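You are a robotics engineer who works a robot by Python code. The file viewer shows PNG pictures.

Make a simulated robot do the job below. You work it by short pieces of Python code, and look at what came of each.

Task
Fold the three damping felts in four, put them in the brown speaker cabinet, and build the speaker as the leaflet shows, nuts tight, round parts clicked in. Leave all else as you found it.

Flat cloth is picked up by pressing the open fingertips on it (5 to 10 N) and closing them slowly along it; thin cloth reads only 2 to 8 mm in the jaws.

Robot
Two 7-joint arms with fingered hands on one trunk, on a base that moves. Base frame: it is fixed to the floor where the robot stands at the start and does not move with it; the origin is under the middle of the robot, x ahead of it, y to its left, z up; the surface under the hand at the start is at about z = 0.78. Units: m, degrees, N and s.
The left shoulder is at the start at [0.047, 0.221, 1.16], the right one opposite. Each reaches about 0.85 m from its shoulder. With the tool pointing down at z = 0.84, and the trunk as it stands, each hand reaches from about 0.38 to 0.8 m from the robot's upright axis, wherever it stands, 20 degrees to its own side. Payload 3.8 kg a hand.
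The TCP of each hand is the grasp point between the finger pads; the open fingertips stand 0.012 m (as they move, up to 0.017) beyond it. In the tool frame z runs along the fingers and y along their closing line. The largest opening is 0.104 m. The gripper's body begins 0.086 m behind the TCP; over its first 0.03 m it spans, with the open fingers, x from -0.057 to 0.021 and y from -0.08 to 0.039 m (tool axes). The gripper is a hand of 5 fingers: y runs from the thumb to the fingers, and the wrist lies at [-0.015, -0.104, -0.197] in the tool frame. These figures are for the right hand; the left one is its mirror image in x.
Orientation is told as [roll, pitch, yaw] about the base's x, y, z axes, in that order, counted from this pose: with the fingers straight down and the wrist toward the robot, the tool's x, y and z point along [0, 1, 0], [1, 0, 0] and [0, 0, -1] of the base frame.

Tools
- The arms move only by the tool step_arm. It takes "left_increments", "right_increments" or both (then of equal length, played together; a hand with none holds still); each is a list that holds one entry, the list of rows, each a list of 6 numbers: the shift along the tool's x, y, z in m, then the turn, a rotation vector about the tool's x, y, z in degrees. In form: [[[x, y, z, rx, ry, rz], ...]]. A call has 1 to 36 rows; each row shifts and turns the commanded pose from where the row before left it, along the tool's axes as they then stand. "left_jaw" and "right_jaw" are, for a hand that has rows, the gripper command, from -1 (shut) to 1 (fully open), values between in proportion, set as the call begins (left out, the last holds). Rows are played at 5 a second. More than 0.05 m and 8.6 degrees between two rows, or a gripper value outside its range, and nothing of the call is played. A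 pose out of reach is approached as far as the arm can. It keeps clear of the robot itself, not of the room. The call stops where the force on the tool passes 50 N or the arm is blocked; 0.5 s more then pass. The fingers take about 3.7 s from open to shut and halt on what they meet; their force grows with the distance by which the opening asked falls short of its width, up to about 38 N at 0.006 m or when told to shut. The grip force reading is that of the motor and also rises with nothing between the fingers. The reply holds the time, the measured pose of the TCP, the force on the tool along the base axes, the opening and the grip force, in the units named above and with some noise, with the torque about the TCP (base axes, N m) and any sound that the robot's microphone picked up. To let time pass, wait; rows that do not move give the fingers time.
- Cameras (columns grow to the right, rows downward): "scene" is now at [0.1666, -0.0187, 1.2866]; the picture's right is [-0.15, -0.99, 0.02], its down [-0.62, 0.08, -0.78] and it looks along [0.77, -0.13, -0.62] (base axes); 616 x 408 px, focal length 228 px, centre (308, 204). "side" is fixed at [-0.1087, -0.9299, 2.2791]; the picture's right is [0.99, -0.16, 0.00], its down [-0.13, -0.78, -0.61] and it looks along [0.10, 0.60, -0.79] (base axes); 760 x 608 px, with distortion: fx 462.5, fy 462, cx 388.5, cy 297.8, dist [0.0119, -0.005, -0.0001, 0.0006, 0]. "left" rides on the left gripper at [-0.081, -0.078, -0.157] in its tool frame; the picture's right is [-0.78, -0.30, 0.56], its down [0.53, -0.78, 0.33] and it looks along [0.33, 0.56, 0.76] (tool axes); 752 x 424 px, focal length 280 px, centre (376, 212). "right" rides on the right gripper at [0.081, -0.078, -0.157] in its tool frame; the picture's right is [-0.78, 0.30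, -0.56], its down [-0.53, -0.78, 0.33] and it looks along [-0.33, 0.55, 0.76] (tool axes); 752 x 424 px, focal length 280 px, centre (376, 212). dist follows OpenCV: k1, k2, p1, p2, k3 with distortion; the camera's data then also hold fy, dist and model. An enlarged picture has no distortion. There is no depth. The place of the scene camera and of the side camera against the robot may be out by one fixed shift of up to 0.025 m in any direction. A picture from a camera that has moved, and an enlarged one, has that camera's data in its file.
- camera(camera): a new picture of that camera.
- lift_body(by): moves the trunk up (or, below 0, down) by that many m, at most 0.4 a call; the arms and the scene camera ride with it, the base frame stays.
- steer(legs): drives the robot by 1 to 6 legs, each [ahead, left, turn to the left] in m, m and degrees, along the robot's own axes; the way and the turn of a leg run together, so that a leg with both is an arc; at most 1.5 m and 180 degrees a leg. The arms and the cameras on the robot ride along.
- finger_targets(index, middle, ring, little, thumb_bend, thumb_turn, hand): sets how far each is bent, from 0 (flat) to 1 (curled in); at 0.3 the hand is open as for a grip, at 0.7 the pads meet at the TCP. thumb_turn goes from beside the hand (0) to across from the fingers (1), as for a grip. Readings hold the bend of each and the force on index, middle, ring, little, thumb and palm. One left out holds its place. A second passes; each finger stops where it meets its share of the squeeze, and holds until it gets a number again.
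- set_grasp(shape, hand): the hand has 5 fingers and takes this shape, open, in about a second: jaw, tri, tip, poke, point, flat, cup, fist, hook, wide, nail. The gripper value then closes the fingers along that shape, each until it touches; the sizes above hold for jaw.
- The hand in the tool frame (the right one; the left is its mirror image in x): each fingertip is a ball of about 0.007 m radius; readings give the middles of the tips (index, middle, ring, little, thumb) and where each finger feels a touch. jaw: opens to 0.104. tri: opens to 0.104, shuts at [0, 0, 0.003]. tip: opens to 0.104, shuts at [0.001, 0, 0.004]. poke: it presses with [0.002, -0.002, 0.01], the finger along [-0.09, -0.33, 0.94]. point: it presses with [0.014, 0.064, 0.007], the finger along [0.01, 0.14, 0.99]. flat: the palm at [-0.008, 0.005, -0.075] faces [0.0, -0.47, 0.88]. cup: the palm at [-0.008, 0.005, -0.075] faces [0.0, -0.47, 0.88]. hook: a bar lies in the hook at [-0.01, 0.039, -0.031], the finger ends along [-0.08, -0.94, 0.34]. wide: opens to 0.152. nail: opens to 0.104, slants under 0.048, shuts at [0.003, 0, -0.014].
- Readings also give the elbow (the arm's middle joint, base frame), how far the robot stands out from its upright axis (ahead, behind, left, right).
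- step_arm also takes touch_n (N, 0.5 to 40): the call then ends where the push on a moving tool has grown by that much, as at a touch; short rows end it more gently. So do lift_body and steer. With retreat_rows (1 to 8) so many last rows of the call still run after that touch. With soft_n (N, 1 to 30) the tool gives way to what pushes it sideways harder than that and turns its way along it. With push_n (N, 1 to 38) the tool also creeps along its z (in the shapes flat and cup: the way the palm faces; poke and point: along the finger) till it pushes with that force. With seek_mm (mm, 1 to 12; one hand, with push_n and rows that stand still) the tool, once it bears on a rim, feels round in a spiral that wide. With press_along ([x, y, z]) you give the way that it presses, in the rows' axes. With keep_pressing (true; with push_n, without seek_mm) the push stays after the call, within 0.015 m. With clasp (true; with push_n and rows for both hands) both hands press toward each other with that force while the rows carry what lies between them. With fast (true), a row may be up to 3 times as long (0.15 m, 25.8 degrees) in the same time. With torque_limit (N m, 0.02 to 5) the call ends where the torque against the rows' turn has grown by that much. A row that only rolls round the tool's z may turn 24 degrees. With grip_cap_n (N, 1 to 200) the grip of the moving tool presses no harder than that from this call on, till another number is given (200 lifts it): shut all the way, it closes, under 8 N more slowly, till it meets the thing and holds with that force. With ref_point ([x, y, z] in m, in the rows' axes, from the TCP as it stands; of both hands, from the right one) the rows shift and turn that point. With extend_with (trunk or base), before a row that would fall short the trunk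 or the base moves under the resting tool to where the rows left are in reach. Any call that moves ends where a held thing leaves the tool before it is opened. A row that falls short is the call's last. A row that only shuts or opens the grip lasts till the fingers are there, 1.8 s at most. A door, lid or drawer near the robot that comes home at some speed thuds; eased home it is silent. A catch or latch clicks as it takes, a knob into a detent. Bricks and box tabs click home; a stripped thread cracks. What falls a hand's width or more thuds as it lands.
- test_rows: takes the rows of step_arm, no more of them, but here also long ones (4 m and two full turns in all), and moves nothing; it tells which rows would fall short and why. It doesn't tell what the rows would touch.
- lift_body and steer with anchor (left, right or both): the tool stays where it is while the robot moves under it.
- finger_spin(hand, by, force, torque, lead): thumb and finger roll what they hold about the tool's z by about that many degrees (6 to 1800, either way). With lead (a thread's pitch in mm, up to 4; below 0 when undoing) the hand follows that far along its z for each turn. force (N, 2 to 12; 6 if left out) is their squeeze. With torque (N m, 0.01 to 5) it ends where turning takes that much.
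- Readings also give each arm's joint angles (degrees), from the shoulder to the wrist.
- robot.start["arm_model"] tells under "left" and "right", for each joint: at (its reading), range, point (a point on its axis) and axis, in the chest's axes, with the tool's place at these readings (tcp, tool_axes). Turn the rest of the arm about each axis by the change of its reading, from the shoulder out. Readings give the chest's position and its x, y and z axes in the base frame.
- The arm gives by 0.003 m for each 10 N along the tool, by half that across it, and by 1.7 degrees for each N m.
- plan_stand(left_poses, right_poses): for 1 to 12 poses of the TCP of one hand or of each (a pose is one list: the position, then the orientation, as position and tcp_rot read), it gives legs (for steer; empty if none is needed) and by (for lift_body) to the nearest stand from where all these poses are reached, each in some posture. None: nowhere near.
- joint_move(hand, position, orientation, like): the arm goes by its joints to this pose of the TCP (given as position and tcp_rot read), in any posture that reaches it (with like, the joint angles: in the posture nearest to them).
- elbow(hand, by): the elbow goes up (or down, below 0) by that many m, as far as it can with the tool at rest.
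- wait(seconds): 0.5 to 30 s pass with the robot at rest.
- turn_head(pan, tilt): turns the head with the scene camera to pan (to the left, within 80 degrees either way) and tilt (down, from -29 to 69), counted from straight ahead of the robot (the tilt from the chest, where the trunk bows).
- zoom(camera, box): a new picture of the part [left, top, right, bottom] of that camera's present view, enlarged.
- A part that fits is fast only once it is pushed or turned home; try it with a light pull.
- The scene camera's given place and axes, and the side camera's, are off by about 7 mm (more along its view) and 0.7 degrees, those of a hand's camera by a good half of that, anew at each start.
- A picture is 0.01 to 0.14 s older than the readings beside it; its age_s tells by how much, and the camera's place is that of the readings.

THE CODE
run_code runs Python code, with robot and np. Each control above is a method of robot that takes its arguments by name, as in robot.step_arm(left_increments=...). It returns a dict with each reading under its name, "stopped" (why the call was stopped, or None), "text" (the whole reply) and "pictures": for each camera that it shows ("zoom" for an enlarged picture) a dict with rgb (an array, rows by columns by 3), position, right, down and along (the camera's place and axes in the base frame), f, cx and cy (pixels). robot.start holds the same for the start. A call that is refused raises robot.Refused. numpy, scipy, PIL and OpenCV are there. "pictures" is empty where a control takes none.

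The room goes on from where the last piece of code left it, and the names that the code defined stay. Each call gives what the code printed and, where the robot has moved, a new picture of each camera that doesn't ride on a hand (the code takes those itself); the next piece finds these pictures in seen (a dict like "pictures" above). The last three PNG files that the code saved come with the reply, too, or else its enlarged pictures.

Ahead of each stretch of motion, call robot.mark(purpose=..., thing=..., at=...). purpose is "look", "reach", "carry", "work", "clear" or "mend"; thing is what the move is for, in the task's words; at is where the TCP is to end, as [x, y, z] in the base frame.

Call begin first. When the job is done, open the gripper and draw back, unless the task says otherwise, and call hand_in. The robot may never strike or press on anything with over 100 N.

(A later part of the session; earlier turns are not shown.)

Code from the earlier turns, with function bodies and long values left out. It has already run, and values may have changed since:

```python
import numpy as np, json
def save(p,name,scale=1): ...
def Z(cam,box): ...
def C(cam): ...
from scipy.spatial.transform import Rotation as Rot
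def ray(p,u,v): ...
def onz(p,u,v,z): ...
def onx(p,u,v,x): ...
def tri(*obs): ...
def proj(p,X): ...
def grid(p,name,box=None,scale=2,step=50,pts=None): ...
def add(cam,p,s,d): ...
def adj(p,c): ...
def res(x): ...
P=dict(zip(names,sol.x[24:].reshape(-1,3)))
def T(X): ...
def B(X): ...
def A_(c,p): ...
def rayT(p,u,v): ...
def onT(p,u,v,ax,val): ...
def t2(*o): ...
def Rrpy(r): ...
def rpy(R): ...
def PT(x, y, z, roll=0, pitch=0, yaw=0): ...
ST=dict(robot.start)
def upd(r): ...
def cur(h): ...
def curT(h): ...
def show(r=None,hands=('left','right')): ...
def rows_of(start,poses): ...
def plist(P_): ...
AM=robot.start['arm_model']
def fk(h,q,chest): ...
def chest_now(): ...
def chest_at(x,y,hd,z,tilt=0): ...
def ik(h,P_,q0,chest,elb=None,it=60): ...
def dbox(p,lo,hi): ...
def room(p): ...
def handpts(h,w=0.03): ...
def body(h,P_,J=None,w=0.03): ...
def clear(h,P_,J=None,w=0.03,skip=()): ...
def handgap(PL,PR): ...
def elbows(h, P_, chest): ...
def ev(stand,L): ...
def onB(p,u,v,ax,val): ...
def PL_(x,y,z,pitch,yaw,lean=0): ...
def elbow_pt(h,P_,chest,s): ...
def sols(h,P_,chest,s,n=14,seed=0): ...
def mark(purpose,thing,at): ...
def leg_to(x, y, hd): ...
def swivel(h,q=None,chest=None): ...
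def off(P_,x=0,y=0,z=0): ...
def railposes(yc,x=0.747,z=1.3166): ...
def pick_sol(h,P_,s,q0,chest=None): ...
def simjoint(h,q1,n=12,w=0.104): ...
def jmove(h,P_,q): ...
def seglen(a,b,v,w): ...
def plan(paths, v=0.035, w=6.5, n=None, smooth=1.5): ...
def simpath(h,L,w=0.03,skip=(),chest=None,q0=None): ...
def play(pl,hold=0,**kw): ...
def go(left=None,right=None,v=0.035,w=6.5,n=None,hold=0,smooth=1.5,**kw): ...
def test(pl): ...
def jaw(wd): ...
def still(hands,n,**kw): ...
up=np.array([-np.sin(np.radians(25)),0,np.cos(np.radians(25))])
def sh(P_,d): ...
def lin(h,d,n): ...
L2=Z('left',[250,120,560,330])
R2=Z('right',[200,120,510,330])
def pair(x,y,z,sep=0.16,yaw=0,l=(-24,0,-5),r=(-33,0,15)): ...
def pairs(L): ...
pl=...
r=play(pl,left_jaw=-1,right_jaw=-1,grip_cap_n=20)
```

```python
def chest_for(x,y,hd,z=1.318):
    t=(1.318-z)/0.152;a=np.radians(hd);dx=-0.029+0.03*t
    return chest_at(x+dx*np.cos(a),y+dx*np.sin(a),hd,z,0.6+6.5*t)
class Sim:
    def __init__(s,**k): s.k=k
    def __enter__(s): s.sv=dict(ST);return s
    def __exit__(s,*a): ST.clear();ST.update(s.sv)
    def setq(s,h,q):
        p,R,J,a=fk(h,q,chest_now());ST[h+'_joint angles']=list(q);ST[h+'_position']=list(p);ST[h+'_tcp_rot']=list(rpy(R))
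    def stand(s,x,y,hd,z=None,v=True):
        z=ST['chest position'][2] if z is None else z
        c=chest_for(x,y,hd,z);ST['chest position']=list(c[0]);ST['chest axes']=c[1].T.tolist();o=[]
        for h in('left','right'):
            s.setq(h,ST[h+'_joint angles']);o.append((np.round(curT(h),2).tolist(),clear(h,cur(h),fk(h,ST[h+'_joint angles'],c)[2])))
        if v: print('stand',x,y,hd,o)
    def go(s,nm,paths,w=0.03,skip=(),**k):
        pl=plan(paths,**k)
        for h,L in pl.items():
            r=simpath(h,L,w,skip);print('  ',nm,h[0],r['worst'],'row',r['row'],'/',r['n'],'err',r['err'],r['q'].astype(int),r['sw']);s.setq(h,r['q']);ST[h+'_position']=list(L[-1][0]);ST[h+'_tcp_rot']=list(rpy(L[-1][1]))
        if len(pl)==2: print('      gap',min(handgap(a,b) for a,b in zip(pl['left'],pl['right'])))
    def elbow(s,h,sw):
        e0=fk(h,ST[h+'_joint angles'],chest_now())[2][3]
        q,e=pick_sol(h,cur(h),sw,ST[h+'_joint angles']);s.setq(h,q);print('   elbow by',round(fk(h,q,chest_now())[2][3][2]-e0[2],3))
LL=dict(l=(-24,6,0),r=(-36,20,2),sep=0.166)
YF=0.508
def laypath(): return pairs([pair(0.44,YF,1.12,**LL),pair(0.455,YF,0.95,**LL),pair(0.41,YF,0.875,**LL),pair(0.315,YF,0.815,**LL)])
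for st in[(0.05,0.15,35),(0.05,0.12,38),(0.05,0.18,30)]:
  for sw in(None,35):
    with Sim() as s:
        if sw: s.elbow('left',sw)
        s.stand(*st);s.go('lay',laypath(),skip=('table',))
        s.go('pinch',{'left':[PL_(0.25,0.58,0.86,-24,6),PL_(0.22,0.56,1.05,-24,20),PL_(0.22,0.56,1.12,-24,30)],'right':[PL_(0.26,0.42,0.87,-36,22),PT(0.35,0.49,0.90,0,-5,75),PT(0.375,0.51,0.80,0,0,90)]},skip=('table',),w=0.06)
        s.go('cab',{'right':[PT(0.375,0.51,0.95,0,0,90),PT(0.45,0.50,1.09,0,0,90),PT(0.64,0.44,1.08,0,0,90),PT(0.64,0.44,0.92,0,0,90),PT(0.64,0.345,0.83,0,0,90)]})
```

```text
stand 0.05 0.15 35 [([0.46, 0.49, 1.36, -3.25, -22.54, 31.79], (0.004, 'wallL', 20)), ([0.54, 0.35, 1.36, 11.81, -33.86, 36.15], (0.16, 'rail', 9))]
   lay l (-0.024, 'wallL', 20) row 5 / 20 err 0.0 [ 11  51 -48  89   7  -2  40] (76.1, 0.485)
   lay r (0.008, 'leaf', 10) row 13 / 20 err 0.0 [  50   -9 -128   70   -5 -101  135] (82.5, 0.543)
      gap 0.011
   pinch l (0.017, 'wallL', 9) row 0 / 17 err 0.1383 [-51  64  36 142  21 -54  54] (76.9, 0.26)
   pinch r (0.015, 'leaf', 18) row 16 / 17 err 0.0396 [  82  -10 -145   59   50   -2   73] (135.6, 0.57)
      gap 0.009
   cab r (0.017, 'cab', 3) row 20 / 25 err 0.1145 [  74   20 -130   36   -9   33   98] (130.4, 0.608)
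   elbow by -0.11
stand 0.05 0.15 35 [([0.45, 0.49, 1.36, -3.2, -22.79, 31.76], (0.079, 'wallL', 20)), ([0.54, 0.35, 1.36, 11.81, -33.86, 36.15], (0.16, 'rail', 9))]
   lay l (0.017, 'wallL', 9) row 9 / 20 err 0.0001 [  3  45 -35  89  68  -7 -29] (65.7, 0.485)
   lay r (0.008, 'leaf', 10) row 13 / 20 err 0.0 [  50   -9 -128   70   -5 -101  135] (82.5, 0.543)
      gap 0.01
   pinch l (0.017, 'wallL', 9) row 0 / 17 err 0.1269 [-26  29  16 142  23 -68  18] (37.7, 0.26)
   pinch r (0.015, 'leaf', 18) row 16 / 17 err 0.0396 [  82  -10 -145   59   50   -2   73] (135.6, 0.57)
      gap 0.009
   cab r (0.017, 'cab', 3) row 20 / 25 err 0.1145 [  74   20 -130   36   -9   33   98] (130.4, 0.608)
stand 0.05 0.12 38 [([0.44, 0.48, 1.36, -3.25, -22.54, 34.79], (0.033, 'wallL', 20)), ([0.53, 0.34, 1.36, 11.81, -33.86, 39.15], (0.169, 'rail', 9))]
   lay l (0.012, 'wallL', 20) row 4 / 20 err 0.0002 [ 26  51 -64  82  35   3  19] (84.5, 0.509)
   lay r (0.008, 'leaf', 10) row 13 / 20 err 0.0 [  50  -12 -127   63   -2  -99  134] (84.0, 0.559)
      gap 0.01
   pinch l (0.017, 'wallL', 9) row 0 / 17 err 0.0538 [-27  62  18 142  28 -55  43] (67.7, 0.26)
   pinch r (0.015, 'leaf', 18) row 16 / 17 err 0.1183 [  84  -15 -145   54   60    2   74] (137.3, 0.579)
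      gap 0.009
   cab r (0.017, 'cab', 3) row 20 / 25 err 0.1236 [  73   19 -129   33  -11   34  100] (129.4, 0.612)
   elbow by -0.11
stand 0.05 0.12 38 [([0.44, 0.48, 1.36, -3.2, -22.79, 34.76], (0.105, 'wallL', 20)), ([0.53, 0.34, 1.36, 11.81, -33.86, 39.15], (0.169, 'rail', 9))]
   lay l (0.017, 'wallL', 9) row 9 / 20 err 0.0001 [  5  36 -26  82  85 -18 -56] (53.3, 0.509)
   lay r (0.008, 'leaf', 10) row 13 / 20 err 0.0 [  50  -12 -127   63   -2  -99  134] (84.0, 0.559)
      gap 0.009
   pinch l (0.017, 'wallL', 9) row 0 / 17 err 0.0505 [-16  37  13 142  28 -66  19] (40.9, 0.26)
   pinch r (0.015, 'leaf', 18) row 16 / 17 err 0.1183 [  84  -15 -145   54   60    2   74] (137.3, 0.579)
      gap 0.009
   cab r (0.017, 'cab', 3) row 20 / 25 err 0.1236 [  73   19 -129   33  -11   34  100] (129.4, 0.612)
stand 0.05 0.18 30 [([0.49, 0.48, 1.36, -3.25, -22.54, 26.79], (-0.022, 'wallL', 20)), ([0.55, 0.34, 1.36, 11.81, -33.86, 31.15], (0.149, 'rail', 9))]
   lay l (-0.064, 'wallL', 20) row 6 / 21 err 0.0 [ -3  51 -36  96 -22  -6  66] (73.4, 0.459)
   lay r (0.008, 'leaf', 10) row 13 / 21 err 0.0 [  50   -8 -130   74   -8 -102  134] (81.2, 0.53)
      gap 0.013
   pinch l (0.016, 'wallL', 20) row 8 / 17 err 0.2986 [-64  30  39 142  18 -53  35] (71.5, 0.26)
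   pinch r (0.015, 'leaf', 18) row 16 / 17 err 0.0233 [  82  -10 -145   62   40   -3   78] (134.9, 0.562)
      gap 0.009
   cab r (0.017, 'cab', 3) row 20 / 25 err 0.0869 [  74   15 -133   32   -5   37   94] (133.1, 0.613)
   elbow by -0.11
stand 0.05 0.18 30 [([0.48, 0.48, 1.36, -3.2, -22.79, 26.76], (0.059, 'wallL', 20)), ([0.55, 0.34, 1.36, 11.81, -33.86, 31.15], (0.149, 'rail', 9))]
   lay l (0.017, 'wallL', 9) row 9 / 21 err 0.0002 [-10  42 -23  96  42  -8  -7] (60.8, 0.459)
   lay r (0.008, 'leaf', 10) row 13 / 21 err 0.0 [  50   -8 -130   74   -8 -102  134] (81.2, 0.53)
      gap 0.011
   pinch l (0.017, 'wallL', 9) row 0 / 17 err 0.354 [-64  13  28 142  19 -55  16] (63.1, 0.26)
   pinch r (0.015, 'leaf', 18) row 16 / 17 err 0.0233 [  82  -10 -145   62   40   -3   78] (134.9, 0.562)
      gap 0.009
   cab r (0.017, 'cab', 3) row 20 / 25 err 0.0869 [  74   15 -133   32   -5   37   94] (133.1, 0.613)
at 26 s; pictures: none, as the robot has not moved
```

```python
def ik(h,P_,q0,chest,elb=None,it=60):
    q=np.array(q0,float);rg=np.array(AM[h]['range'])+[3,-3]
    for k in range(it):
        p,R,J,a=fk(h,q,chest)
        e=np.r_[P_[0]-p,0.25*Rot.from_matrix(P_[1]@R.T).as_rotvec()]
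        if elb is None and np.linalg.norm(e)<2e-4: break
        Jm=np.vstack([np.cross(a,p-J).T,0.25*a.T]);free=np.ones(7)
        for rep in range(3):
            Jf=Jm*free;Ji=Jf.T@np.linalg.inv(Jf@Jf.T+1e-4*np.eye(6));dq=Ji@e
            if elb is not None and k<it-15:
                g=np.r_[np.cross(a[:3],J[3]-J[:3])@(elb-J[3]),np.zeros(4)]*free;dq+=(np.eye(7)-Ji@Jf)@g*6
            hit=((q<=rg[:,0]+1e-6)&(dq<0))|((q>=rg[:,1]-1e-6)&(dq>0))
            if not hit.any(): break
            free[hit]=0
        dq*=min(1,0.3/max(np.abs(dq).max(),1e-9))
        q=np.clip(q+np.degrees(dq),rg[:,0],rg[:,1])
    return q,np.linalg.norm(e)
for st,sw in[((0.06,0.2,42,1.318),15),((0.06,0.2,42,1.28),15),((0.06,0.17,45,1.28),25),((0.06,0.23,48,1.318),15)]:
    with Sim() as s:
        if sw: s.elbow('left',sw)
        s.stand(*st);s.go('lay',laypath(),skip=('table',))
        s.go('pinch',{'left':[PL_(0.27,0.585,0.84,-24,6),PL_(0.23,0.58,0.85,-24,10),PL_(0.2,0.575,0.85,-24,15)],'right':[PL_(0.26,0.42,0.87,-36,22),PT(0.35,0.49,0.90,0,-5,75),PT(0.375,0.51,0.80,0,0,90)]},skip=('table',),w=0.06)
        s.go('cab',{'right':[PT(0.375,0.51,0.95,0,0,90),PT(0.45,0.48,1.09,0,0,90),PT(0.64,0.44,1.08,0,0,90),PT(0.64,0.44,0.92,0,0,90),PT(0.64,0.345,0.83,0,0,90)]})
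```

```text
elbow by -0.141
stand 0.06 0.2 42 [([0.42, 0.58, 1.36, -3.2, -22.8, 38.76], (0.023, 'wallL', 9)), ([0.52, 0.46, 1.36, 11.81, -33.87, 43.15], (0.174, 'rail', 9))]
   lay l (0.017, 'wallL', 9) row 5 / 20 err 0.0001 [ -5  24 -20  92  60 -23 -44] (33.2, 0.474)
   lay r (0.008, 'leaf', 10) row 13 / 20 err 0.0001 [  55   -4 -135   83    5 -112  146] (88.4, 0.505)
      gap 0.007
   pinch l (0.017, 'wallL', 9) row 0 / 17 err 0.0002 [-32  27  -5 115  51 -21 -35] (40.1, 0.385)
   pinch r (0.015, 'leaf', 18) row 16 / 17 err 0.015 [  85    8 -144   81    7  -16  108] (132.5, 0.511)
      gap 0.014
   cab r (0.017, 'cab', 9) row 20 / 25 err 0.0002 [  69   48 -109   64  137  -26  -67] (112.8, 0.559)
   elbow by -0.141
stand 0.06 0.2 42 [([0.43, 0.59, 1.31, -3.29, -21.18, 38.79], (0.016, 'wallL', 9)), ([0.53, 0.46, 1.31, 11.85, -32.25, 43.13], (0.154, 'rail', 9))]
   lay l (0.015, 'wallL', 9) row 1 / 19 err 0.0 [ -7  22 -14 101  52 -31 -39] (27.7, 0.44)
   lay r (0.008, 'leaf', 10) row 11 / 19 err 0.0073 [  71  -13 -144   93   26 -112  158] (107.2, 0.471)
      gap 0.007
   pinch l (0.017, 'wallL', 9) row 0 / 17 err 0.0001 [-34  24   0 123  48 -27 -33] (36.4, 0.348)
   pinch r (0.015, 'leaf', 18) row 16 / 17 err 0.022 [  94   10 -144   90   12  -18  105] (133.3, 0.482)
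      gap 0.014
   cab r (0.017, 'cab', 9) row 20 / 25 err 0.0001 [  80   53 -117   73  134  -24  -60] (115.4, 0.533)
   elbow by -0.129
stand 0.06 0.17 45 [([0.41, 0.58, 1.31, -3.29, -21.18, 41.79], (0.028, 'wallL', 9)), ([0.51, 0.46, 1.31, 11.85, -32.25, 46.13], (0.159, 'rail', 20))]
   lay l (0.017, 'wallL', 9) row 5 / 18 err 0.0 [  2  29 -23  95  59 -27 -38] (38.4, 0.463)
   lay r (0.008, 'leaf', 10) row 11 / 18 err 0.0001 [  70  -13 -142   88   27 -112  157] (107.1, 0.487)
      gap 0.006
   pinch l (0.017, 'wallL', 9) row 0 / 17 err 0.0001 [-26  34  -5 118  50 -25 -26] (46.6, 0.369)
   pinch r (0.015, 'leaf', 18) row 16 / 17 err 0.0153 [  93    9 -144   86   17  -17  103] (134.3, 0.495)
      gap 0.014
   cab r (0.017, 'cab', 9) row 20 / 25 err 0.0001 [  80   52 -117   73  133  -23  -56] (115.6, 0.535)
   elbow by -0.141
stand 0.06 0.23 48 [([0.38, 0.65, 1.36, -3.2, -22.8, 44.76], (-0.041, 'wallL', 9)), ([0.49, 0.53, 1.36, 11.81, -33.87, 49.15], (0.113, 'wallL', 0))]
   lay l (-0.039, 'wallL', 9) row 0 / 20 err 0.0001 [  0  24 -31  91  52 -21 -36] (32.6, 0.476)
   lay r (0.008, 'leaf', 10) row 13 / 20 err 0.016 [  62   -5 -144   90   20 -112  160] (100.4, 0.481)
      gap 0.005
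   pinch l (0.017, 'wallL', 9) row 0 / 17 err 0.0001 [-28  29 -14 115  41 -20 -27] (35.2, 0.384)
   pinch r (0.015, 'leaf', 18) row 16 / 17 err 0.0329 [  86   20 -144   92    0  -22  110] (130.1, 0.473)
      gap 0.014
   cab r (0.017, 'cab', 9) row 20 / 25 err 0.0001 [  70   61 -113   74  142  -21  -72] (118.3, 0.532)
at 26 s; pictures: none, as the robot has not moved
```

```python
LL=dict(l=(-24,5,0),r=(-33,22,2),sep=0.166)
for st,sw,swr in[((0.065,0.21,35,1.318),15,None),((0.065,0.21,35,1.318),15,45),((0.065,0.22,32,1.318),15,45)]:
    with Sim() as s:
        if sw: s.elbow('left',sw)
        if swr: s.elbow('right',swr)
        s.stand(*st);s.go('lay',laypath(),skip=('table',))
        s.go('pinch',{'left':[PL_(0.27,0.585,0.84,-24,6),PL_(0.23,0.58,0.85,-24,10),PL_(0.2,0.575,0.85,-24,15)],'right':[PL_(0.27,0.42,0.87,-30,30),PT(0.35,0.49,0.90,0,-5,75),PT(0.375,0.51,0.80,0,0,90)]},skip=('table',),w=0.06)
        s.go('cab',{'right':[PT(0.375,0.51,0.95,0,0,90),PT(0.45,0.48,1.09,0,0,90),PT(0.64,0.44,1.08,0,0,90),PT(0.64,0.44,0.92,0,0,90),PT(0.64,0.345,0.83,0,0,90)]})
Df=Z('side',[300,290,470,490]);save(Df,'a.png',1.5)
```

```text
elbow by -0.141
stand 0.065 0.21 35 [([0.47, 0.55, 1.36, -3.2, -22.8, 31.76], (0.058, 'wallL', 9)), ([0.55, 0.41, 1.36, 11.81, -33.87, 36.15], (0.147, 'rail', 9))]
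   lay l (0.017, 'wallL', 9) row 9 / 20 err 0.0001 [-14  27 -14  98  59 -20 -42] (37.5, 0.453)
   lay r (0.009, 'leaf', 10) row 13 / 20 err 0.0 [  50    0 -129   86   -9 -107  136] (77.6, 0.496)
      gap 0.01
   pinch l (0.017, 'wallL', 9) row 0 / 15 err 0.0001 [-42  24   2 119  51 -16 -36] (46.0, 0.368)
   pinch r (0.015, 'leaf', 18) row 14 / 15 err 0.0001 [  82    4 -139   77   21  -14   88] (126.1, 0.522)
      gap 0.023
   cab r (0.017, 'cab', 9) row 20 / 25 err 0.0001 [  69   38 -107   57  134  -30  -67] (109.0, 0.573)
   elbow by -0.141
   elbow by -0.172
stand 0.065 0.21 35 [([0.47, 0.55, 1.36, -3.2, -22.8, 31.76], (0.058, 'wallL', 9)), ([0.55, 0.41, 1.36, 11.9, -34.1, 36.15], (0.092, 'leaf', 20))]
   lay l (0.017, 'wallL', 9) row 9 / 20 err 0.0001 [-14  27 -14  98  59 -20 -42] (37.5, 0.453)
   lay r (0.009, 'leaf', 10) row 13 / 20 err 0.0 [ 18  12 -91  86 -51 -91 109] (29.0, 0.496)
      gap 0.012
   pinch l (0.017, 'wallL', 9) row 0 / 15 err 0.0001 [-42  24   2 119  51 -16 -36] (46.0, 0.368)
   pinch r (0.015, 'leaf', 18) row 14 / 15 err 0.0002 [ 54  19 -97  77  43 -31  23] (78.4, 0.522)
      gap 0.023
   cab r (0.017, 'cab', 9) row 20 / 25 err 0.0002 [ 52  39 -75  57 104 -40 -58] (83.4, 0.573)
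   elbow by -0.141
   elbow by -0.172
stand 0.065 0.22 32 [([0.49, 0.53, 1.36, -3.2, -22.8, 28.76], (0.07, 'wallL', 9)), ([0.56, 0.39, 1.36, 11.9, -34.1, 33.15], (0.093, 'leaf', 20))]
   lay l (0.017, 'wallL', 9) row 9 / 20 err 0.0001 [-18  28 -12 101  54 -18 -37] (39.7, 0.442)
   lay r (0.009, 'leaf', 10) row 13 / 20 err 0.0 [ 18  12 -92  86 -52 -89 108] (28.5, 0.493)
      gap 0.013
   pinch l (0.017, 'wallL', 9) row 0 / 15 err 0.0002 [-47  23   3 121  48 -13 -33] (48.5, 0.36)
   pinch r (0.015, 'leaf', 18) row 14 / 15 err 0.0001 [ 55  17 -98  77  45 -30  20] (79.2, 0.523)
      gap 0.023
   cab r (0.017, 'cab', 9) row 20 / 25 err 0.0002 [ 53  35 -75  54 104 -42 -60] (81.8, 0.579)
at 28 s; pictures: a.png
```

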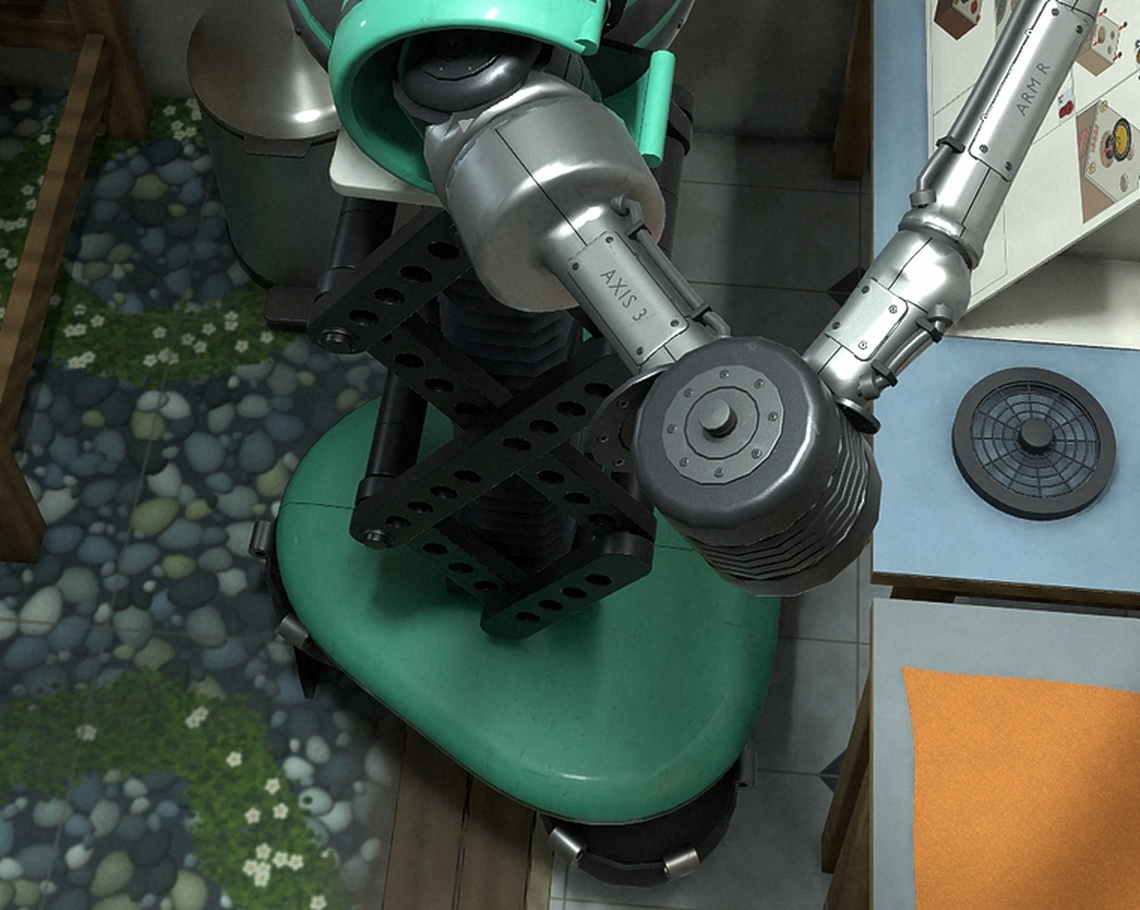

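```python
mark('carry','white damping felt',B([0.315,0.508,0.815]))
r=upd(robot.elbow(hand='left',by=-0.135));show(r,['left']);print(swivel('left'))
FST=(0.065,0.21,35)
lg=leg_to(*FST);print(lg)
r=upd(robot.steer(legs=[lg]));show(r)
r=upd(robot.turn_head(pan=0,tilt=50))
pl=plan(laypath(),v=[0.04,0.035,0.02,0.02]);print(test(pl))
for h in pl: print(simpath(h,pl[h],skip=('table',)))
```

```text
stopped: None | []
left T [ 0.5417 -0.0008  1.3597] [ -3.  -22.8  -6.2] w 0.0027 gf 20.0 F [0.9, -0.1, -0.6] ff [0.0, 0.0, 0.0, 0.1, 0.0, 0.1] 
    q [63.7, 1.5, -25.1, 108.0, 8.0, -108.0, 27.8] elb [0.315 0.185 1.208]
base T [ 0.016 -0.017] -2.8 chest [-0.013 -0.016  1.318] tilt 0.6 travel [-0.387, 0.069] t 29.4
(25.6, 0.413)
[0.11248841854559745, 0.20817201437871422, 37.76265968900236]
stopped: stopped in leg 1: the robot was blocked (no touch is felt but through what it carries); the commanded pose is now the measured one | ['the trunk leant on something, up to 19 N', 'stops so far: 1', 'stopped in leg 1: the robot was blocked (no touch is felt but through what it carries); the commanded pose is now the measured one']
left T [0.5332 0.3944 1.36  ] [ -2.9 -22.8  20.3] w 0.0019 gf 19.6 F [0.5, 0.6, -0.5] ff [0.2, 0.1, 0.0, 0.0, 0.1, 0.0] 
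    q [63.7, 1.7, -25.3, 110.0, 7.9, -109.5, 28.2] elb [0.246 0.458 1.208]
right T [0.5849 0.2416 1.3599] [ 12.1 -34.   24.7] w 0.0065 gf 20.2 F [-0.1, 0.1, -0.2] ff [0.0, 0.1, 0.1, 0.1, 0.1, 0.0] 
    q [111.4, 61.1, -84.8, 126.8, 49.3, -64.2, 76.7] elb [ 0.413 -0.211  1.378]
base T [0.071 0.143] 23.7 chest [0.053 0.136 1.319] tilt 1.1 travel [-0.387, 0.069] t 36.6
['every row is in reach']
{'worst': (0.017, 'wallL', 9), 'row': 9, 'n': 25, 'err': np.float64(0.0), 'q': array([-25.,  28.,   6.,  97.,  83., -22., -62.]), 'sw': (50.3, 0.455)}
{'worst': (0.009, 'leaf', 10), 'row': 13, 'n': 25, 'err': np.float64(0.0001), 'q': array([  50.,  -19., -133.,   67.,   -4.,  -95.,  132.]), 'sw': (84.0, 0.55)}
at 38 s; pictures: scene, side
```

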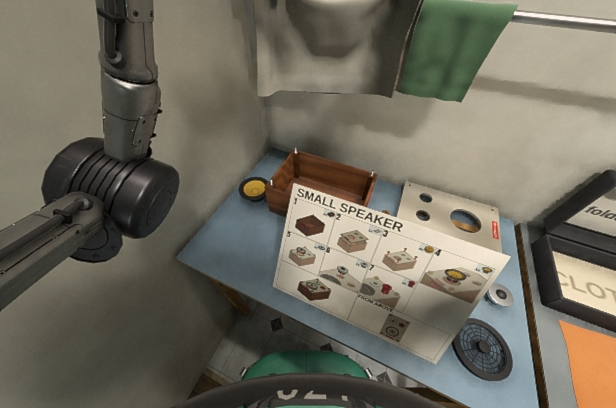

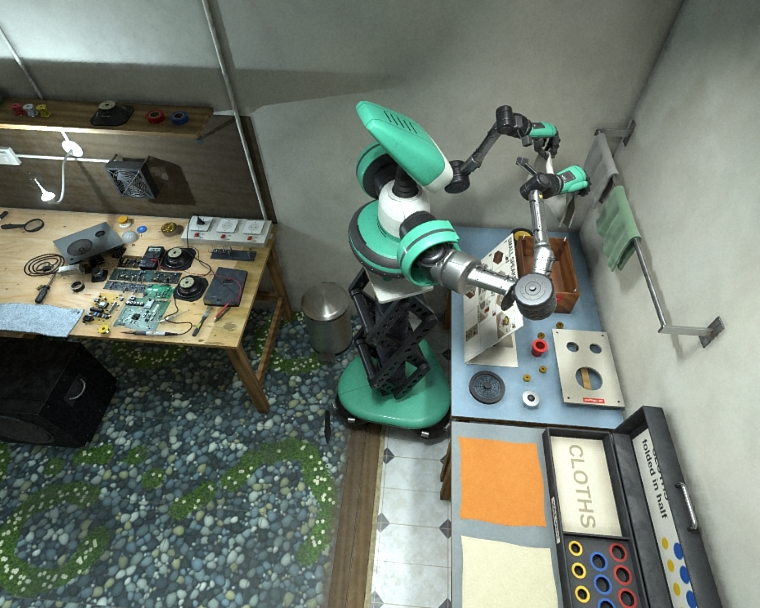

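```python
for st in[(0.045,0.225,37,1.318),(0.045,0.24,38,1.318)]:
    with Sim() as s:
        s.stand(*st);s.go('lay',laypath(),skip=('table',))
        s.go('pinch',{'left':[PL_(0.27,0.585,0.84,-24,6),PL_(0.23,0.58,0.85,-24,10),PL_(0.2,0.575,0.85,-24,15)],'right':[PL_(0.27,0.42,0.87,-30,30),PT(0.35,0.49,0.90,0,-5,75),PT(0.375,0.51,0.80,0,0,90)]},skip=('table',),w=0.06)
        s.go('cab',{'right':[PT(0.375,0.51,0.95,0,0,90),PT(0.45,0.48,1.09,0,0,90),PT(0.64,0.44,1.08,0,0,90),PT(0.64,0.44,0.92,0,0,90),PT(0.64,0.345,0.83,0,0,90)]})
Dg=Z('side',[440,210,640,430]);aDg=A_('D',Dg)
grid(aDg,'a.png',scale=1.5,step=0,pts=[P[k] for k in P if k.startswith(('nut','leaf','table','stud','h_','port','tweeter','grille'))])
```

```text
stand 0.045 0.225 37 [([0.43, 0.57, 1.36, -2.94, -23.07, 33.74], (0.031, 'wallL', 20)), ([0.52, 0.43, 1.36, 12.01, -34.22, 37.98], (0.178, 'rail', 9))]
   lay l (0.017, 'wallL', 9) row 8 / 20 err 0.0002 [ -5  34 -29  96  40 -14 -15] (45.5, 0.46)
   lay r (0.009, 'leaf', 10) row 12 / 20 err 0.0 [  50    6 -127   89  -12 -107  135] (76.8, 0.483)
      gap 0.011
   pinch l (0.017, 'wallL', 9) row 0 / 15 err 0.0002 [-37  29  -7 118  28 -15 -10] (42.8, 0.37)
   pinch r (0.015, 'leaf', 18) row 14 / 15 err 0.0 [  82   10 -139   80   17  -13   89] (125.9, 0.513)
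      gap 0.023
   cab r (0.017, 'cab', 9) row 20 / 25 err 0.0002 [  68   42 -106   55  139  -32  -73] (110.5, 0.578)
stand 0.045 0.24 38 [([0.43, 0.59, 1.36, -2.94, -23.07, 34.74], (0.011, 'wallL', 9)), ([0.51, 0.46, 1.36, 12.01, -34.22, 38.98], (0.181, 'rail', 9))]
   lay l (0.011, 'wallL', 9) row 0 / 20 err 0.0002 [ -5  33 -31  97  34 -15 -10] (43.0, 0.456)
   lay r (0.009, 'leaf', 10) row 12 / 20 err 0.0 [  49    9 -127   92  -13 -108  136] (75.0, 0.473)
      gap 0.011
   pinch l (0.017, 'wallL', 9) row 0 / 15 err 0.0002 [-37  29  -9 119  22 -15  -6] (39.2, 0.367)
   pinch r (0.015, 'leaf', 18) row 14 / 15 err 0.0 [  82   14 -138   84   12  -15   91] (125.0, 0.5)
      gap 0.023
   cab r (0.017, 'cab', 9) row 20 / 25 err 0.0001 [  68   46 -108   59  140  -31  -74] (112.3, 0.57)
at 38 s; pictures: a.png
```

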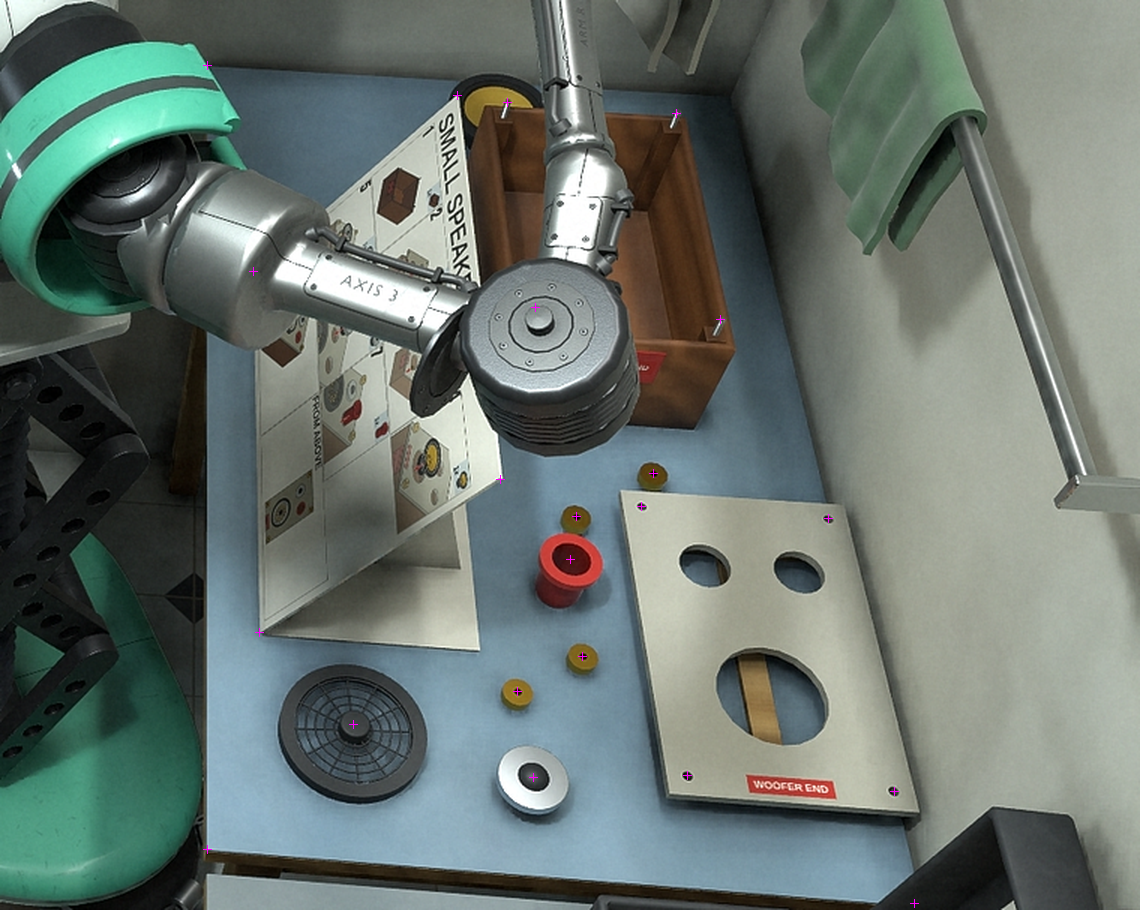

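```python
FST=(0.045,0.22,36)
mark('carry','white damping felt',B([0.315,0.508,0.815]))
r=upd(robot.steer(legs=[leg_to(*FST)]));show(r)
pl=plan(pairs([pair(0.445,YF,1.13,**LL),pair(0.45,YF,0.975,**LL)]),v=[0.04,0.03]);t=test(pl);print(t)
sm=[simpath(h,pl[h],skip=('table',)) for h in pl];print(sm)
if r['stopped'] is None and t==['every row is in reach'] and min(s['worst'][0] for s in sm)>0.005:
    r=play(pl);show(r)
    save(Z('scene',[150,100,400,320]),'a.png',1.6);save(C('left'),'l.png',1.3);save(C('right'),'r.png',1.3)
```

```text
stopped: stopped in leg 1: the robot was blocked (no touch is felt but through what it carries); the commanded pose is now the measured one | ['the trunk leant on something, up to 28 N', 'stops so far: 2', 'stopped in leg 1: the robot was blocked (no touch is felt but through what it carries); the commanded pose is now the measured one']
left T [0.5319 0.3989 1.3594] [ -3.  -22.8  20.6] w 0.0019 gf 19.9 F [0.7, 0.4, -0.5] ff [0.0, 0.0, 0.0, 0.0, 0.0, 0.1] 
    q [63.6, 1.7, -25.4, 110.0, 7.9, -109.4, 28.2] elb [0.244 0.46  1.207]
right T [0.5846 0.2463 1.3595] [ 12.  -34.   24.9] w 0.0065 gf 19.9 F [0.0, 0.2, -0.1] ff [0.0, 0.0, 0.0, 0.0, 0.0, 0.0] 
    q [111.3, 61.2, -84.8, 126.8, 49.2, -64.2, 76.7] elb [ 0.413 -0.209  1.378]
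base T [0.068 0.145] 23.9 chest [0.053 0.139 1.319] tilt 1.1 travel [-0.387, 0.069] t 39.7
['every row is in reach']
[{'worst': (0.017, 'wallL', 9), 'row': 9, 'n': 15, 'err': np.float64(0.0002), 'q': array([ -1.,  20.,   5., 109.,  41., -49., -22.]), 'sw': (23.8, 0.411)}, {'worst': (0.012, 'leaf', 10), 'row': 14, 'n': 15, 'err': np.float64(0.0002), 'q': array([  79.,    1., -120.,   97.,    6.,  -93.,  122.]), 'sw': (98.4, 0.454)}]
at 40 s; pictures: scene, side
```

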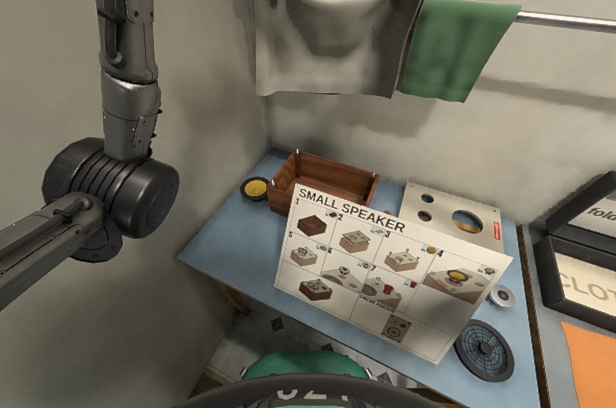

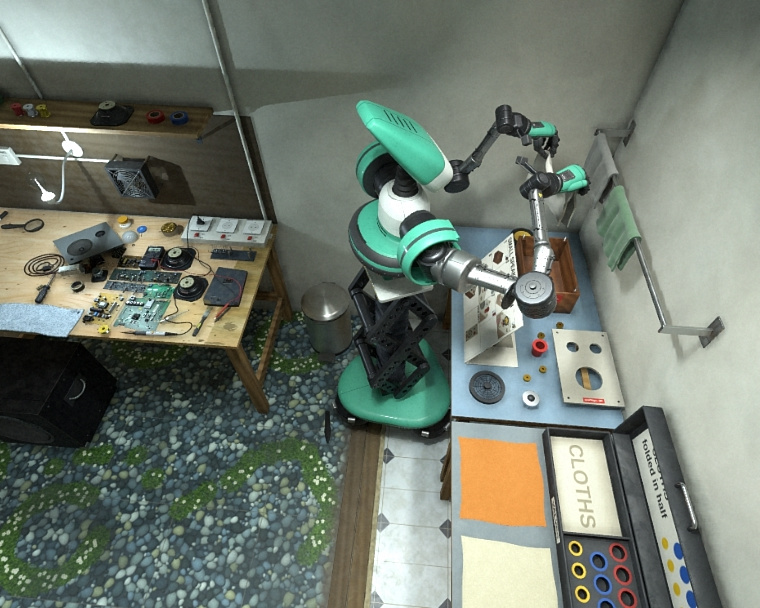

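```python
print(r['text'])
Dh=Z('side',[300,230,500,450]);save(Dh,'a.png',1.8)
save(Z('scene',[150,250,480,408]),'b.png',2)
save(C('left'),'l.png',1.3)
```

```text
t: 39.7
left_position: [0.6119, 0.2601, 1.3594]
left_tcp_rot: [-3.0, -22.8, 6.8]
left_wrist_force: [0.7, 0.4, -0.5]
left_wrist_torque: [-0.04, 0.03, -0.06]
left_width: 0.0019
left_gripper_force: 19.9
left_shape: jaw
left_bend: [0.68, 0.68, 0.71, 0.71, 0.69, 1.0]
left_finger forces: [0.0, 0.0, 0.0, 0.0, 0.0, 0.1]
left_fingertips: [[-0.0078, 0.0077, 0.0047], [0.0109, 0.0089, 0.0043], [0.0269, 0.0061, -0.0016], [0.0436, 0.0039, -0.0118], [0.0006, -0.0082, 0.002]]
left_joint angles: [63.6, 1.7, -25.4, 110.0, 7.9, -109.4, 28.2]
left_elbow: [0.3472, 0.388, 1.2069]
right_position: [0.6265, 0.0993, 1.3595]
right_tcp_rot: [12.0, -34.0, 11.1]
right_wrist_force: [0.0, 0.2, -0.1]
right_wrist_torque: [0.01, 0.01, -0.03]
right_width: 0.0065
right_gripper_force: 19.9
right_shape: jaw
right_bend: [0.68, 0.69, 0.71, 0.71, 0.68, 1.0]
right_finger forces: [0.0, 0.0, 0.0, 0.0, 0.0, 0.0]
right_fingertips: [[0.0086, 0.0121, 0.0045], [-0.011, 0.0085, 0.0027], [-0.0277, 0.006, -0.0014], [-0.0426, 0.0062, -0.012], [0.0015, -0.0058, 0.0004]]
right_joint angles: [111.3, 61.2, -84.8, 126.8, 49.2, -64.2, 76.7]
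right_elbow: [0.351, -0.3021, 1.378]
the trunk leant on something, up to 28 N
trunk travel left (down, up): [-0.387, 0.069]
robot x, y, heading: [0.1009, 0.1248, 10.1]
stands out: [0.56, 0.36, 0.34, 0.53]
chest position: [0.0846, 0.1223, 1.3194]
chest axes: [[0.9843, 0.1753, -0.019], [-0.1754, 0.9845, -0.001], [0.0185, 0.0043, 0.9998]]
head pan, tilt: [-0.1, 50.0]
stops so far: 2
stopped in leg 1: the robot was blocked (no touch is felt but through what it carries); the commanded pose is now the measured one
at 40 s; pictures: a.png, b.png, l.png
```

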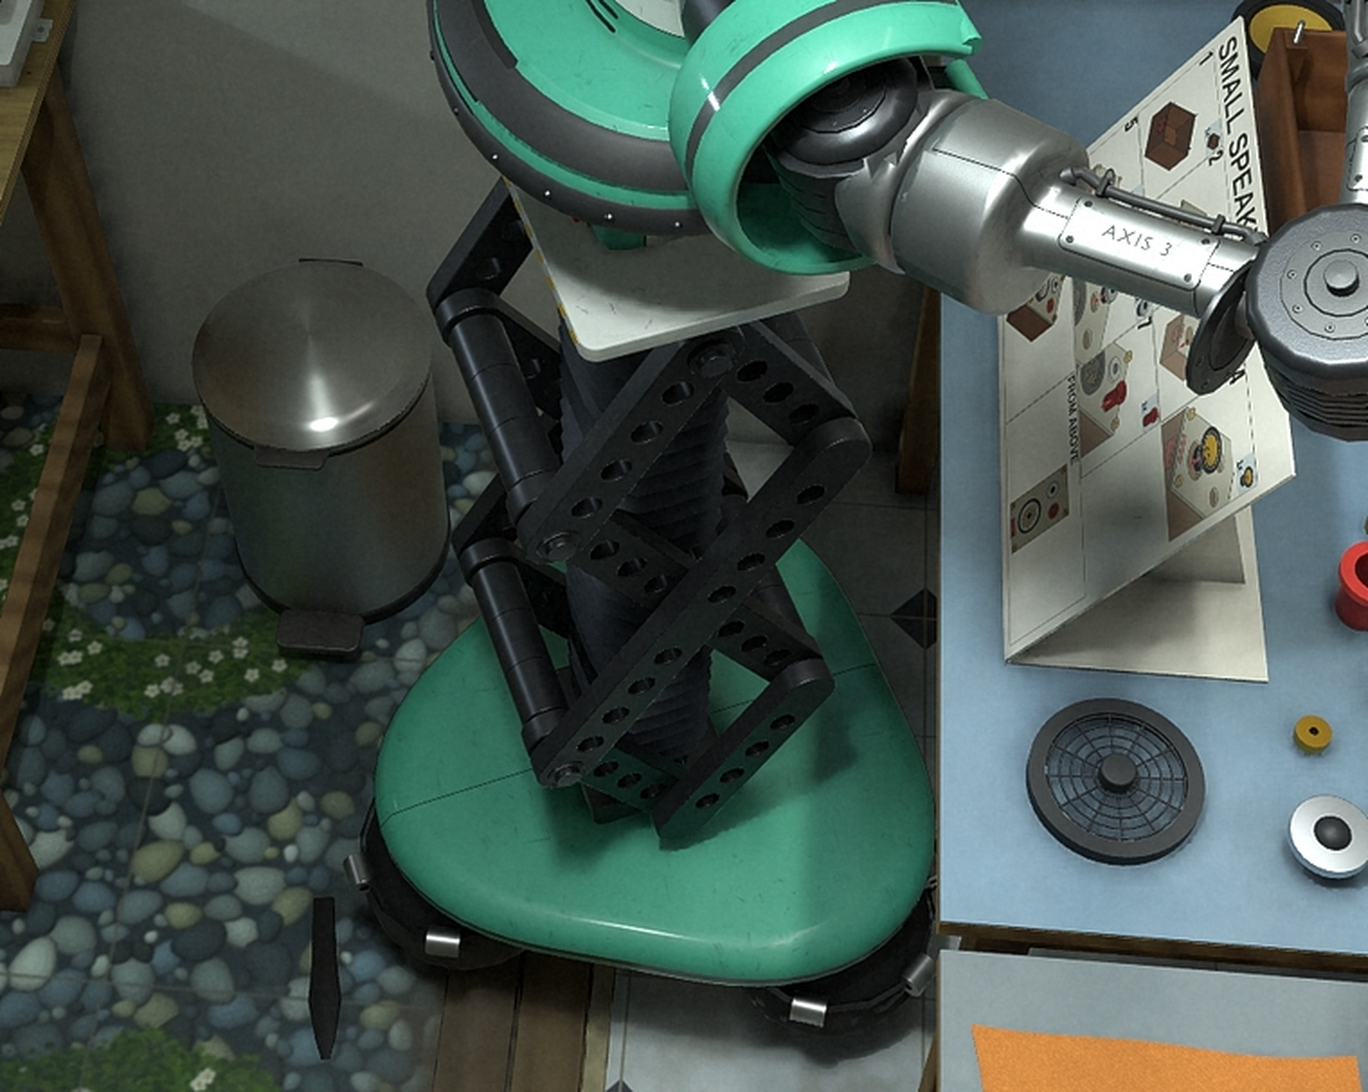

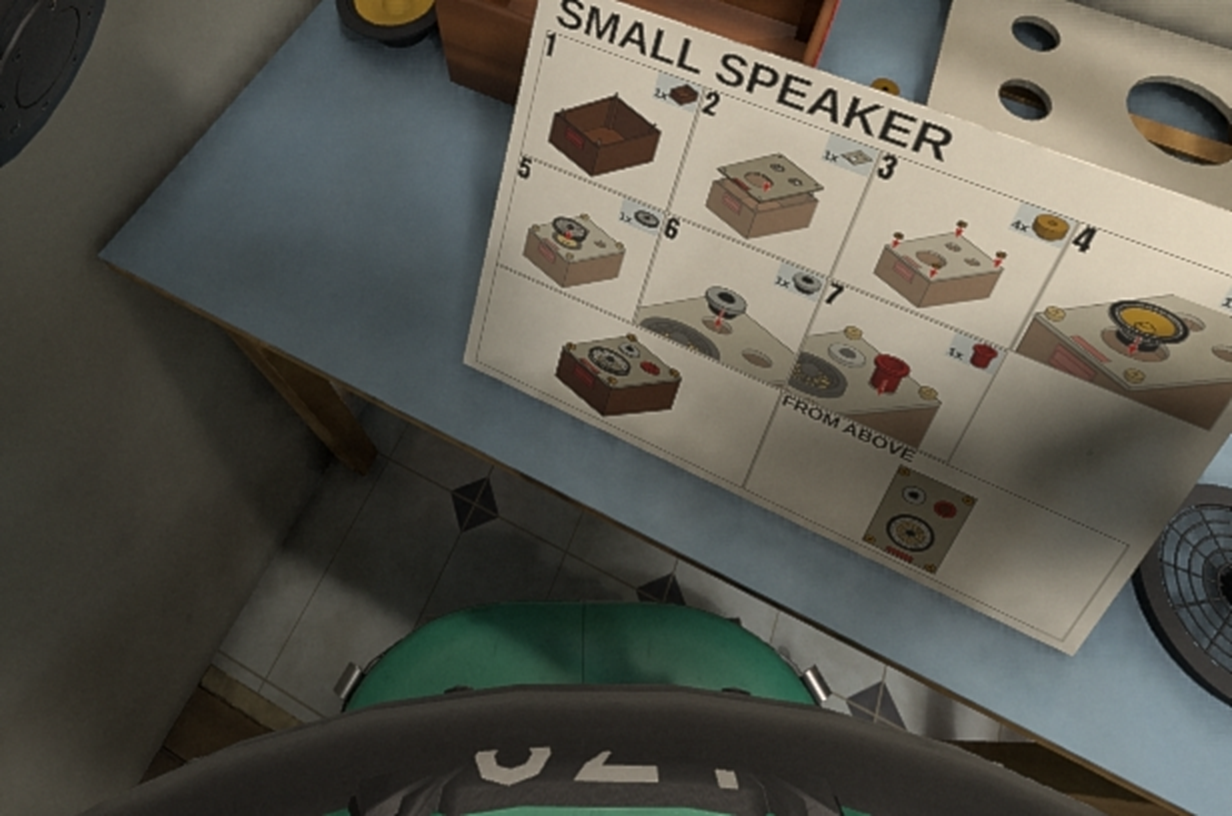

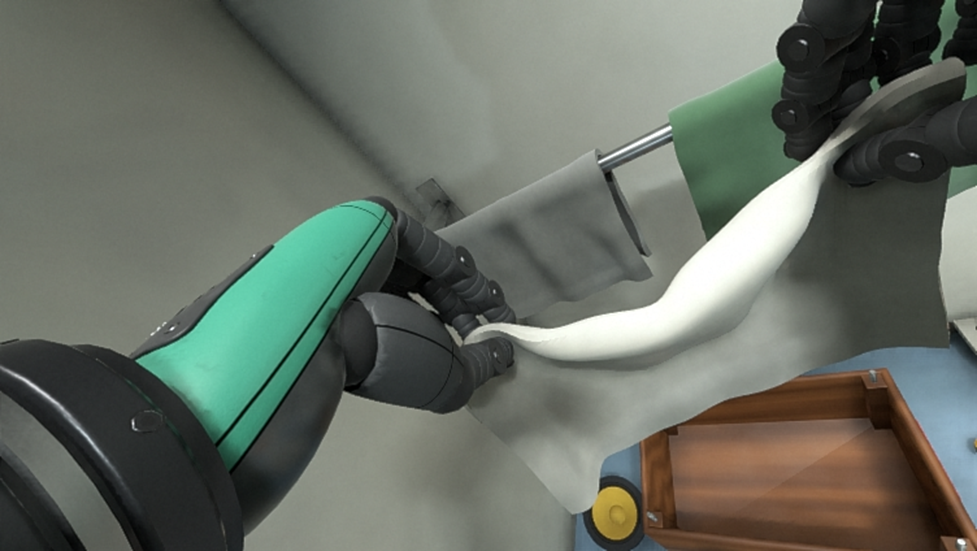

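```python
mark('mend','white damping felt',B([0.49,0.33,1.36]))
r=upd(robot.steer(legs=[leg_to(0.022,0.155,23.9)]));show(r,[])
FST=(0.025,0.225,37)
if r['stopped'] is None and 'leant' not in r['text']:
    mark('carry','white damping felt',B([0.315,0.508,0.815]))
    r=upd(robot.steer(legs=[leg_to(*FST)]));show(r)
    pl=plan(pairs([pair(0.445,YF,1.13,**LL),pair(0.45,YF,0.975,**LL)]),v=[0.04,0.03]);t=test(pl);print(t)
    print([simpath(h,pl[h],skip=('table',)) for h in pl])
```

```text
stopped: None | ['the trunk leant on something, up to 9 N', 'stops so far: 2']
base T [0.022 0.153] 23.7 chest [-0.009  0.134  1.319] tilt 0.3 travel [-0.387, 0.069] t 41.8
at 42 s; pictures: scene, side
```

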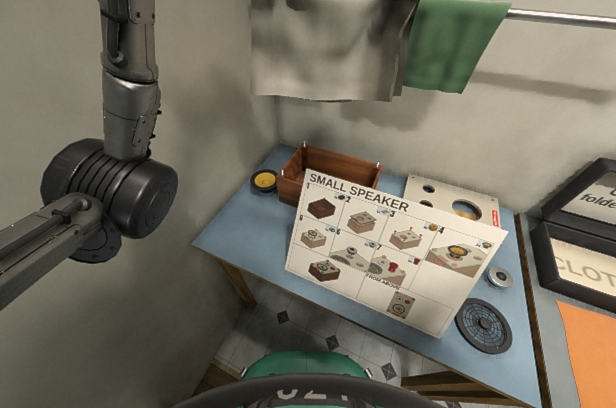

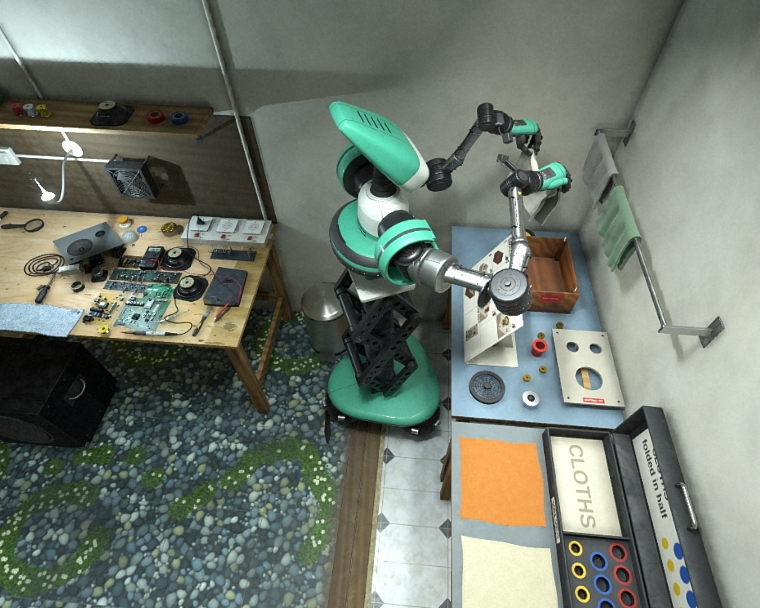

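```python
r=upd(robot.wait(seconds=0.5));show(r,[]);print(ST['stands out'],ST['chest axes'])
```

```text
stopped: None | ['stops so far: 2']
base T [0.022 0.153] 23.7 chest [-0.006  0.136  1.319] tilt 0.5 travel [-0.387, 0.069] t 46.4
[0.56, 0.37, 0.35, 0.53] [[0.9845, 0.1753, -0.008], [-0.1752, 0.9845, 0.0041], [0.0086, -0.0026, 1.0]]
at 46 s; pictures: scene, side
```

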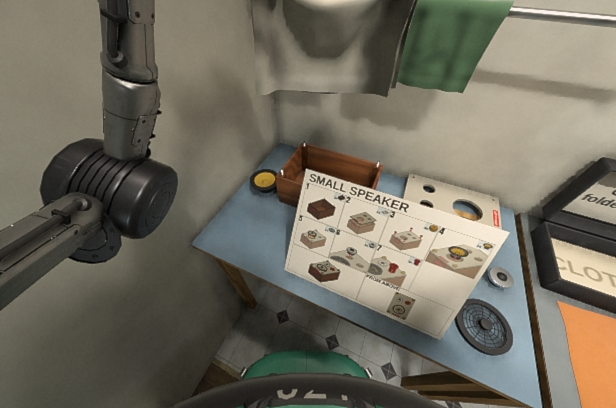

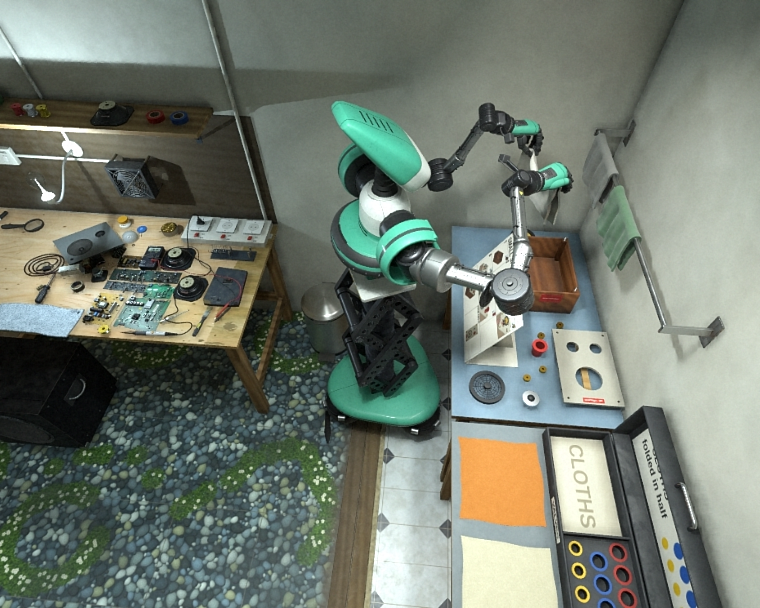

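```python
FST=(0.022,0.225,37)
mark('carry','white damping felt',B([0.315,0.508,0.815]))
r=upd(robot.steer(legs=[leg_to(*FST)]));show(r)
pl=plan(pairs([pair(0.445,YF,1.13,**LL),pair(0.45,YF,0.975,**LL)]),v=[0.04,0.03]);t=test(pl);print(t)
print([simpath(h,pl[h],skip=('table',)) for h in pl])
```

```text
stopped: None | ['stops so far: 2']
left T [0.4165 0.5778 1.3592] [ -2.9 -22.7  33.5] w 0.0015 gf 20.2 F [0.1, 0.9, -0.8] ff [0.0, 0.0, 0.0, 0.1, 0.0, 0.0] 
    q [62.9, 2.5, -24.2, 109.8, 8.7, -108.4, 27.5] elb [0.117 0.578 1.204]
right T [0.5018 0.4408 1.3591] [ 12.1 -33.9  37.9] w 0.0061 gf 20.1 F [0.4, 0.2, -0.3] ff [0.1, 0.0, 0.1, 0.0, 0.0, 0.1] 
    q [111.1, 58.8, -85.2, 125.3, 48.5, -64.7, 77.1] elb [ 0.44  -0.028  1.381]
base T [0.021 0.229] 36.7 chest [0.008 0.206 1.32 ] tilt 0.8 travel [-0.387, 0.069] t 48.3
['every row is in reach']
[{'worst': (0.017, 'wallL', 9), 'row': 7, 'n': 13, 'err': np.float64(0.0002), 'q': array([ 18.,  16., -26.,  97.,  27., -44.,  -5.]), 'sw': (24.5, 0.456)}, {'worst': (0.012, 'leaf', 10), 'row': 12, 'n': 13, 'err': np.float64(0.0002), 'q': array([  77.,   32., -120.,  117.,   -4.,  -97.,  123.]), 'sw': (96.0, 0.376)}]
at 48 s; pictures: scene, side
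```

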